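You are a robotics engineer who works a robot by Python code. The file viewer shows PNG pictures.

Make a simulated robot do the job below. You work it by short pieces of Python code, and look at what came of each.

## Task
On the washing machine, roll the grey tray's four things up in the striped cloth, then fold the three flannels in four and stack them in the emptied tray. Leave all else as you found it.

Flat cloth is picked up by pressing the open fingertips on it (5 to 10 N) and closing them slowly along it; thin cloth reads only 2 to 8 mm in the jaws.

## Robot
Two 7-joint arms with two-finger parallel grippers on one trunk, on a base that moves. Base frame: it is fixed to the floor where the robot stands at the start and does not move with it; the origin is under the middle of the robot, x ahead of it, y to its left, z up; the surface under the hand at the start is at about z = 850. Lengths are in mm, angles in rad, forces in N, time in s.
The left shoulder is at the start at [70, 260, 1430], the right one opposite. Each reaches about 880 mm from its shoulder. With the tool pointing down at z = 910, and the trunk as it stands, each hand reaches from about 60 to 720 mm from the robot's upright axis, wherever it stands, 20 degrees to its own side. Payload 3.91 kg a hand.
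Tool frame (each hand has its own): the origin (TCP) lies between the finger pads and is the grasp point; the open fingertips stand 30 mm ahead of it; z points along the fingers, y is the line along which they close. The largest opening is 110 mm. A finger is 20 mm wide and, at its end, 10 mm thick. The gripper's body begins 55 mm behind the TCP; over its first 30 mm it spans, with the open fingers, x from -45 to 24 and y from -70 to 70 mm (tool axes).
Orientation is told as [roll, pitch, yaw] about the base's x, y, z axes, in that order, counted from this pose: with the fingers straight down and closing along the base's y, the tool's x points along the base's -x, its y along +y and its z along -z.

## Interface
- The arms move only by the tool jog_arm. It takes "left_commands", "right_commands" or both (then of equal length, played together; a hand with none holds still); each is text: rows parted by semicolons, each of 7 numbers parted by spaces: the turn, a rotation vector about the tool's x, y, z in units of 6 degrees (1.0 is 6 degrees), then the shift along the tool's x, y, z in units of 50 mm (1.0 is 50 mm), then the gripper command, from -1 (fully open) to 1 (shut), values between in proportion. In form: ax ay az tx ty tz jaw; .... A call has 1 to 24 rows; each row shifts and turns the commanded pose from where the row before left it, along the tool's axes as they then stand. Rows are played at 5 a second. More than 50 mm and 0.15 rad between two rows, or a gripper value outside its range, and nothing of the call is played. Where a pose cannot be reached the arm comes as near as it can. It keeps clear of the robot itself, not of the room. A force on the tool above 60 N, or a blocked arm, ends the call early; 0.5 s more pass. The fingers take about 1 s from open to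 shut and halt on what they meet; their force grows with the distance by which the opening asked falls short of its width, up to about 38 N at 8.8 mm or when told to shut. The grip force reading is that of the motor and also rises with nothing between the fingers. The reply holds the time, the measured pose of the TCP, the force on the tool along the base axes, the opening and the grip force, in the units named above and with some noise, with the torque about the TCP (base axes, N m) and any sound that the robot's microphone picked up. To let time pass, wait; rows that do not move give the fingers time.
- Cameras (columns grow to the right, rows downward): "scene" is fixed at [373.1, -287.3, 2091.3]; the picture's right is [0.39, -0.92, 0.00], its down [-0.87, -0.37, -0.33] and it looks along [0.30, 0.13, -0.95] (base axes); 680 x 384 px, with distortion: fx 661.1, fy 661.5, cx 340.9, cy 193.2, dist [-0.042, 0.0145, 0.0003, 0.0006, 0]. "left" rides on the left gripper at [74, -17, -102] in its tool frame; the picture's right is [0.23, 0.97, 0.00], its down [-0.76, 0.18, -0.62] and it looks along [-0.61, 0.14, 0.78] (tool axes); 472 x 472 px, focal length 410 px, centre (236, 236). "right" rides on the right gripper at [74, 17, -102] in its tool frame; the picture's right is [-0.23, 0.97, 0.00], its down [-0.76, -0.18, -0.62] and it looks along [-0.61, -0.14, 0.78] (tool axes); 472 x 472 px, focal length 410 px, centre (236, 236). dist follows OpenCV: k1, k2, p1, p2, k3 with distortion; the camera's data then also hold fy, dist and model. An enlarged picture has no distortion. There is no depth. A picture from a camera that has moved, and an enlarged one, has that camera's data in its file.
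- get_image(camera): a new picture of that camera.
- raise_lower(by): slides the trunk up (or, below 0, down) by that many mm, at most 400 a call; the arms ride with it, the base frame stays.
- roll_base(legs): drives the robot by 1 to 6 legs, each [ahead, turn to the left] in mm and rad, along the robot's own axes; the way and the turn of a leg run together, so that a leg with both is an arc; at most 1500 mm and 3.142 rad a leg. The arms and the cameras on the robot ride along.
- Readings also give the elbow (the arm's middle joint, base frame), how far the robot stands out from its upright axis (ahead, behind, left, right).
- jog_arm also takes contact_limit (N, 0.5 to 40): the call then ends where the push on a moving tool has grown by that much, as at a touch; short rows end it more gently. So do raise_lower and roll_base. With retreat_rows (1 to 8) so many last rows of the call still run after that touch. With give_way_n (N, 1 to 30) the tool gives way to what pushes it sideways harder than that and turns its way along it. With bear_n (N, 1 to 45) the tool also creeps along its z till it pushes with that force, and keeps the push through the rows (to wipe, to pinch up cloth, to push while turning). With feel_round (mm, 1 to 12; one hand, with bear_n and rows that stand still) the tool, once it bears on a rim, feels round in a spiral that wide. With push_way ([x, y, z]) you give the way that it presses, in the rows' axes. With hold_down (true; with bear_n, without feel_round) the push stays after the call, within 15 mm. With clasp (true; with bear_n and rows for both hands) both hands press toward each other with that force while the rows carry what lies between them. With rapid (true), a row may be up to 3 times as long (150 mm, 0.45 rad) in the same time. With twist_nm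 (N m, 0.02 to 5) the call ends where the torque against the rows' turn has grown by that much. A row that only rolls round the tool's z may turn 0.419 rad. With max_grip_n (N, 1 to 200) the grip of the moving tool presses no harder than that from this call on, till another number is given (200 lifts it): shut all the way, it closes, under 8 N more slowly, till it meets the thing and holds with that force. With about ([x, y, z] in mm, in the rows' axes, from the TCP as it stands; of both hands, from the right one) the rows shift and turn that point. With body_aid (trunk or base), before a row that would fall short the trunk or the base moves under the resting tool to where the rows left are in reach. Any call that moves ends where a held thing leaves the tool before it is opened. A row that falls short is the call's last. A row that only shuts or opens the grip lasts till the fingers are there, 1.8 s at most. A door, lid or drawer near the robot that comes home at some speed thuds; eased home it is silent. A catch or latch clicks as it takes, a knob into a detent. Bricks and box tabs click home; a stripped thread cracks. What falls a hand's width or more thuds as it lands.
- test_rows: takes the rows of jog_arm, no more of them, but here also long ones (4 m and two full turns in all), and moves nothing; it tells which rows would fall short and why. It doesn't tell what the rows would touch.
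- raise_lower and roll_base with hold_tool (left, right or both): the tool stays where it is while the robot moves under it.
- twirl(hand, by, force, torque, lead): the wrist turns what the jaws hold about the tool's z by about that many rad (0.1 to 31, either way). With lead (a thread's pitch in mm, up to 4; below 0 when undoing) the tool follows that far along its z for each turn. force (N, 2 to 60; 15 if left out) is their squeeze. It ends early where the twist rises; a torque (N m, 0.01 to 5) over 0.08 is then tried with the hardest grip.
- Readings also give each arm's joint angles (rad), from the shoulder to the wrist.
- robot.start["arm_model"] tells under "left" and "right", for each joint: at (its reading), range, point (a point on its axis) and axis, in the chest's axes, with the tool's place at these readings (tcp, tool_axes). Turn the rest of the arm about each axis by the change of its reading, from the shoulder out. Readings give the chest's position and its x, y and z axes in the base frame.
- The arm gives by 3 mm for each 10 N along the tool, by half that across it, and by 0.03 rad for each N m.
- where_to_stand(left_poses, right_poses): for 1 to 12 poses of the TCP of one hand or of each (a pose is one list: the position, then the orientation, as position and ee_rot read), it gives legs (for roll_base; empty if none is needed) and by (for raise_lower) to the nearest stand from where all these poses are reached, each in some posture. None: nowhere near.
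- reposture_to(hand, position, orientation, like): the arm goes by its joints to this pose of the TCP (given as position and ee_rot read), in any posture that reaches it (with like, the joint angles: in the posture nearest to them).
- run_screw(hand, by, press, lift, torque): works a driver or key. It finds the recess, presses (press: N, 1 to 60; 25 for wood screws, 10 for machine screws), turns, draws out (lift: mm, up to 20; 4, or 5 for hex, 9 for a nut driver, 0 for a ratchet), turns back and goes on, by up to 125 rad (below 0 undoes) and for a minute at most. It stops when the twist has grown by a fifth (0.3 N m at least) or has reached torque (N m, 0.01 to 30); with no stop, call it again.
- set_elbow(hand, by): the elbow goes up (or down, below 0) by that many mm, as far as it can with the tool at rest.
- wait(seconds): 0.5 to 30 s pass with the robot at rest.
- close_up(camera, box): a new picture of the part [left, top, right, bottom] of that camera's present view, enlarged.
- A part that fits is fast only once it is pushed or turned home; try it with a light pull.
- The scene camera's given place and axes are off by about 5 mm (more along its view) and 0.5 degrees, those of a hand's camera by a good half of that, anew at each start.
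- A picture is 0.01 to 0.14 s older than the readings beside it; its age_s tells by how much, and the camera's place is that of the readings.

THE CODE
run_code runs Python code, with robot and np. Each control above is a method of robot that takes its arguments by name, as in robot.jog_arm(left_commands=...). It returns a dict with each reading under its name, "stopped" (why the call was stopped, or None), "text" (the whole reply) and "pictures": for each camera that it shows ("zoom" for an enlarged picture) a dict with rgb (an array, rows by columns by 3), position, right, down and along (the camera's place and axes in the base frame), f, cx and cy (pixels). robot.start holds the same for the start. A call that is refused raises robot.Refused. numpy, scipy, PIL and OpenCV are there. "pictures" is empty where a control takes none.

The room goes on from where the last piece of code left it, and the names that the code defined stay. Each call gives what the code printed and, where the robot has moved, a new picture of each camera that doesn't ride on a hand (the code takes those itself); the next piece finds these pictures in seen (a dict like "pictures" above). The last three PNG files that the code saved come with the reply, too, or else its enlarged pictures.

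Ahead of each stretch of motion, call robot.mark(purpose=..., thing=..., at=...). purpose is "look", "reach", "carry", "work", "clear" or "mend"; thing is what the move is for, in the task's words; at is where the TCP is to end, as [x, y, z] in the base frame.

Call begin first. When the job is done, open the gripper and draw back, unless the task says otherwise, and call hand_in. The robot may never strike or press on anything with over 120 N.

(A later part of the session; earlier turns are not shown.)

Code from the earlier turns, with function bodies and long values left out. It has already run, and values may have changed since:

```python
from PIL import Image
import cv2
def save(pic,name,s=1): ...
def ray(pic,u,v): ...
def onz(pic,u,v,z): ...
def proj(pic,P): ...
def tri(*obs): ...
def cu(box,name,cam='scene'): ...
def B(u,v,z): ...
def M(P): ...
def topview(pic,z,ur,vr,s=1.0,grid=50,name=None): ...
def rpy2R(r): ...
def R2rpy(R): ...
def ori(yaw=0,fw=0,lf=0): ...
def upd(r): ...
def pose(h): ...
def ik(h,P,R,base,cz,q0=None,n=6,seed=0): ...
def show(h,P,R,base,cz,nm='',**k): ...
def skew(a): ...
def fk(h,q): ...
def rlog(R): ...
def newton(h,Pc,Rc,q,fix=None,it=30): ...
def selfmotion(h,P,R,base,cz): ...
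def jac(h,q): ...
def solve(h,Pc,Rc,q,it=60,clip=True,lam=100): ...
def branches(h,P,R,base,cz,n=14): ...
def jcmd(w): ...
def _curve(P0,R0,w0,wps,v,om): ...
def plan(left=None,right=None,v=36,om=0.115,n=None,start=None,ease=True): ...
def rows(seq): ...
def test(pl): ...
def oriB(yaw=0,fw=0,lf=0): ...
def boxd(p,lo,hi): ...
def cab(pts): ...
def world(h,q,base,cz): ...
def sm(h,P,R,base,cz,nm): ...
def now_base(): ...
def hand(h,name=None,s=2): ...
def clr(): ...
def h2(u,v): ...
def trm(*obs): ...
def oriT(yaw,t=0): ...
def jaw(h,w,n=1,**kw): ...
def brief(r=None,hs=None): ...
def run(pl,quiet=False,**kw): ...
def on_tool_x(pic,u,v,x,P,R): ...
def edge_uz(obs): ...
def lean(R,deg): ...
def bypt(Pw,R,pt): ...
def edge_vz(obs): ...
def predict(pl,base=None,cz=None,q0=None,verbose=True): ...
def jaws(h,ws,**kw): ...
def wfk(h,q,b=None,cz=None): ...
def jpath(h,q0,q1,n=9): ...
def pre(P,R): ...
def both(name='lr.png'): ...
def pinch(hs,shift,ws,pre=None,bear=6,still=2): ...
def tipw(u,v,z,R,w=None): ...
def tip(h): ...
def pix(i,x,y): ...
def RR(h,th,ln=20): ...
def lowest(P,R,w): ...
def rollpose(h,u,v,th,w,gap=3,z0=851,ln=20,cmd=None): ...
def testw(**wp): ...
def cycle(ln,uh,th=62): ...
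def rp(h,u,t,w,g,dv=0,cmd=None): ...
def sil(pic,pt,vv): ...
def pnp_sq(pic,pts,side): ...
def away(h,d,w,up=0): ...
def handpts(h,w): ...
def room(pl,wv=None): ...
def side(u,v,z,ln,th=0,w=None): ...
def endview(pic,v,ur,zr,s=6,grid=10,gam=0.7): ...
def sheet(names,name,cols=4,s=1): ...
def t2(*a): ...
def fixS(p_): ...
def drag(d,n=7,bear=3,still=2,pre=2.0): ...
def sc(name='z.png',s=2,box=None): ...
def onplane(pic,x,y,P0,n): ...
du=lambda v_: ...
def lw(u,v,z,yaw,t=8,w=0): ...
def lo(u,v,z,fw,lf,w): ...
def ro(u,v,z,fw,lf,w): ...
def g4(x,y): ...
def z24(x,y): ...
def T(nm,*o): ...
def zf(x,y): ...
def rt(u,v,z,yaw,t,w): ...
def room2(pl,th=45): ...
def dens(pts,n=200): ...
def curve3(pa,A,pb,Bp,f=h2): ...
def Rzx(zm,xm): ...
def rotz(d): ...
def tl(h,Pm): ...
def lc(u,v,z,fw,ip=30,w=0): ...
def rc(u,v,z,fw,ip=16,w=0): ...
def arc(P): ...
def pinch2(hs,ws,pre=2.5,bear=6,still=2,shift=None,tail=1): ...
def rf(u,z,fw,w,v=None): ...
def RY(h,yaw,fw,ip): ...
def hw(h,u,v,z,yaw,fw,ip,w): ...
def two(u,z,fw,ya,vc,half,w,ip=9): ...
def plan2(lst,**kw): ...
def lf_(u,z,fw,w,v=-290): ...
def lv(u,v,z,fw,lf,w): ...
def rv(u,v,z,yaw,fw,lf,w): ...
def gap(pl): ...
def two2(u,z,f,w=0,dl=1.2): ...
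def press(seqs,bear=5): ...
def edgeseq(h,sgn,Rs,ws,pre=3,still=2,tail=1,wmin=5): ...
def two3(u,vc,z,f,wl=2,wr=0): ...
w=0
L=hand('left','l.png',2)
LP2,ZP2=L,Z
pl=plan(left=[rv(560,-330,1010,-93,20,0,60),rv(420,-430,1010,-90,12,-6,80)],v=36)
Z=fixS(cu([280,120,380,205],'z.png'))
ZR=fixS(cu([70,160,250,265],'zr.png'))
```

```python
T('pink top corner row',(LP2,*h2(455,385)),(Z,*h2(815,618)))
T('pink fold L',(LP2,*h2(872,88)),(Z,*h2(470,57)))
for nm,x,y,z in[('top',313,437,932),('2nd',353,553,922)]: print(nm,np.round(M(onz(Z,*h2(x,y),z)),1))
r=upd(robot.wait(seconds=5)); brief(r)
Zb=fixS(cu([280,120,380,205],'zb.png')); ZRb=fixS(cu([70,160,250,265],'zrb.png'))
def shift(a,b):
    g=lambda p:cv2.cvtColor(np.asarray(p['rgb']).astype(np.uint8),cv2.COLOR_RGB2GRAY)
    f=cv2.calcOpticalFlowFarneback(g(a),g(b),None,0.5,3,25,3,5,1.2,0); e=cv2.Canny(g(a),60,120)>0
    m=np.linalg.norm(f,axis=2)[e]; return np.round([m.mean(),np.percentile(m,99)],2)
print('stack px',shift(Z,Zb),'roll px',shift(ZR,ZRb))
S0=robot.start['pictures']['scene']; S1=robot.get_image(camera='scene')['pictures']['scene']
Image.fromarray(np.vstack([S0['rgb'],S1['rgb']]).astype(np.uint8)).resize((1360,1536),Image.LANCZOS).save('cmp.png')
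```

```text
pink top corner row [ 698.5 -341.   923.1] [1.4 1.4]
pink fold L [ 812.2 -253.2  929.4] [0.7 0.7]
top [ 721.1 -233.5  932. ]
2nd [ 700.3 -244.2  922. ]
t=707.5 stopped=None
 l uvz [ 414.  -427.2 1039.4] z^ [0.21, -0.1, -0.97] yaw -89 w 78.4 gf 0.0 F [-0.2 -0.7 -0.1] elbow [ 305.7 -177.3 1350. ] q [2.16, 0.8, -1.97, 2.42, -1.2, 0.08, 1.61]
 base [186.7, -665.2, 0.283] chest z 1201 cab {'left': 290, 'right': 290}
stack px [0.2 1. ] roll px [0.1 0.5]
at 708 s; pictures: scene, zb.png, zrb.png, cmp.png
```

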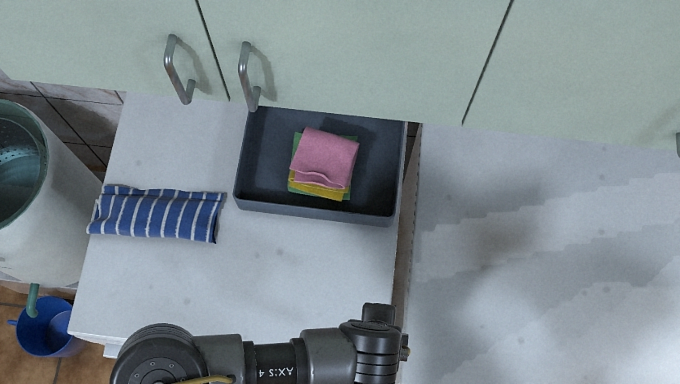

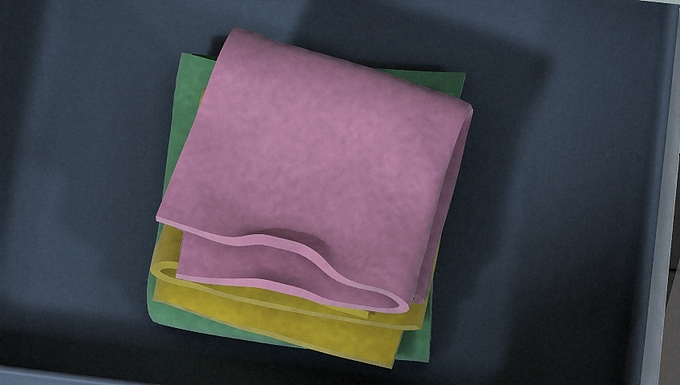

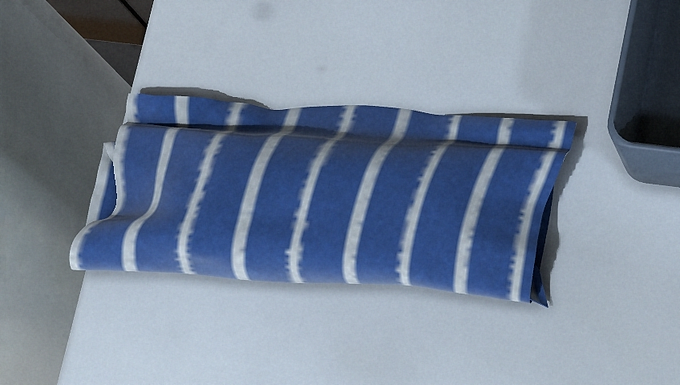

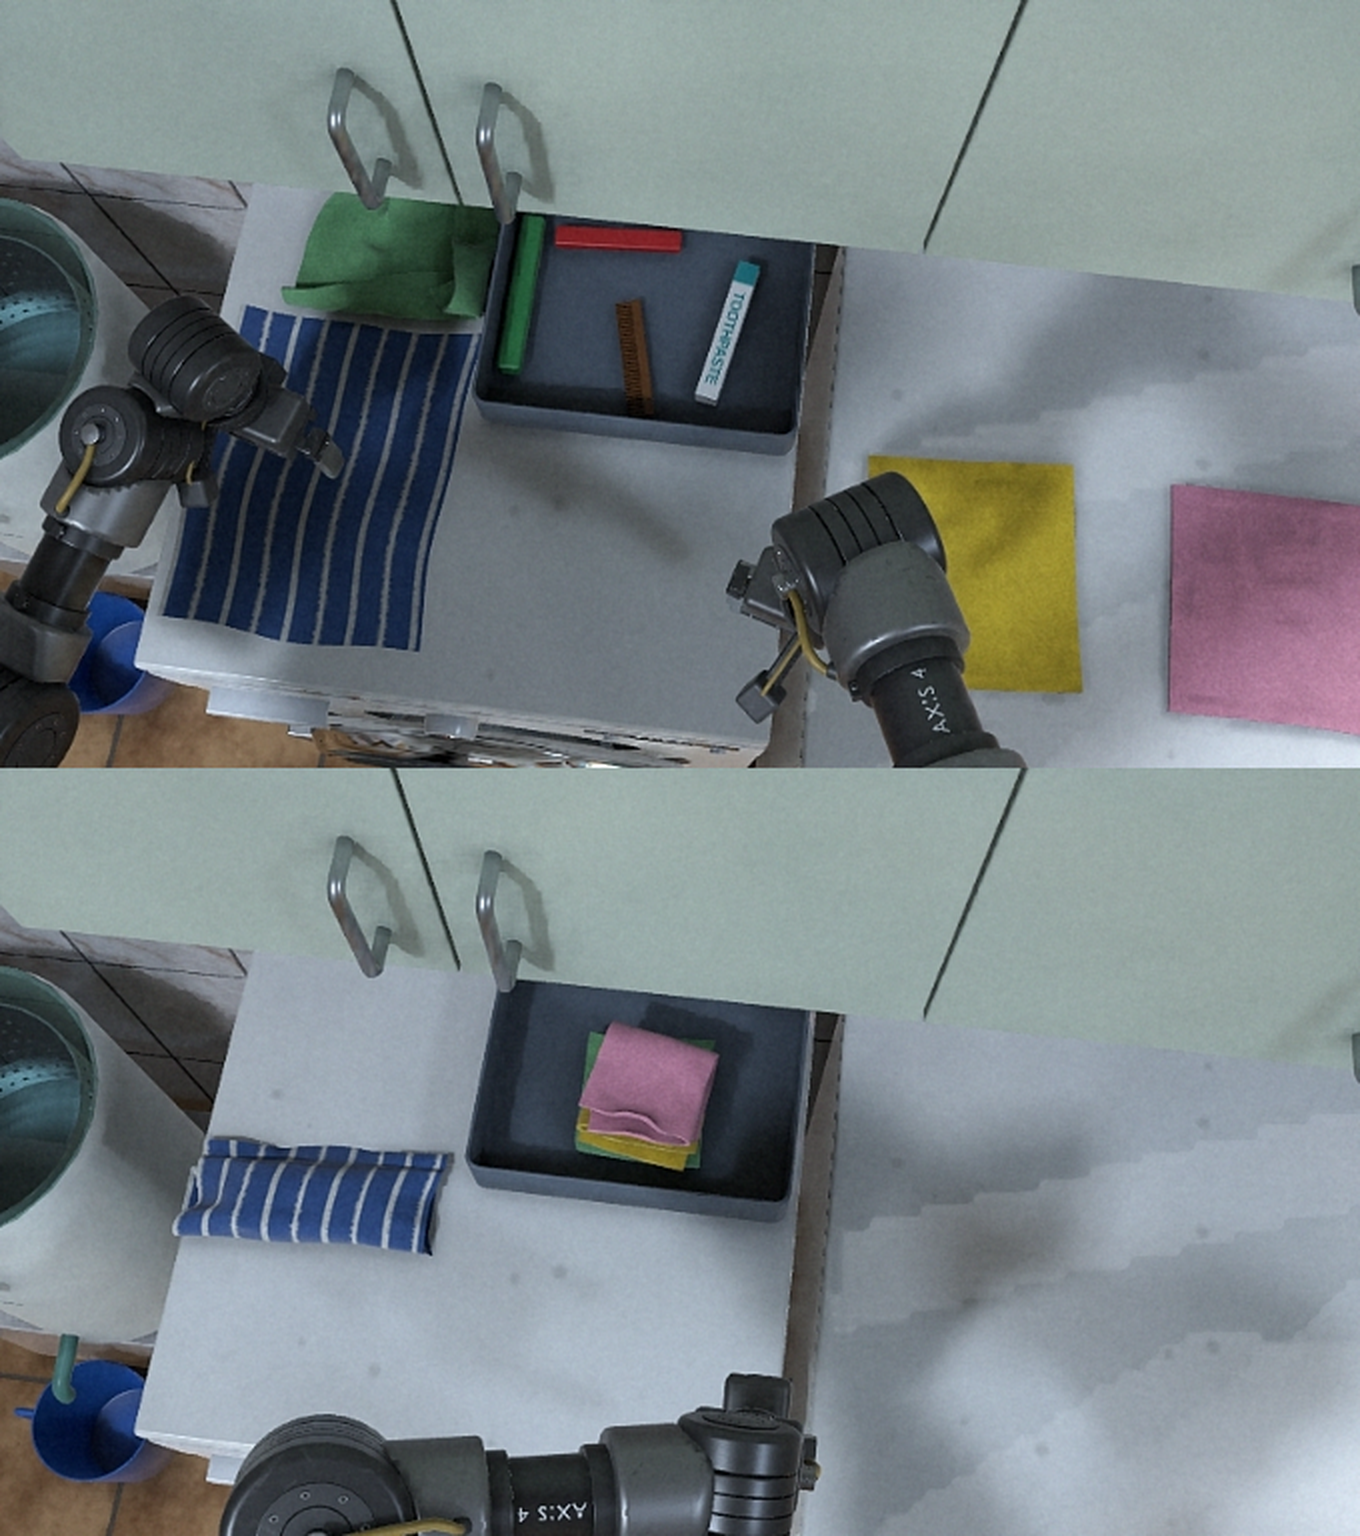

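Request:
hand_in()

```text
Handed in.
```

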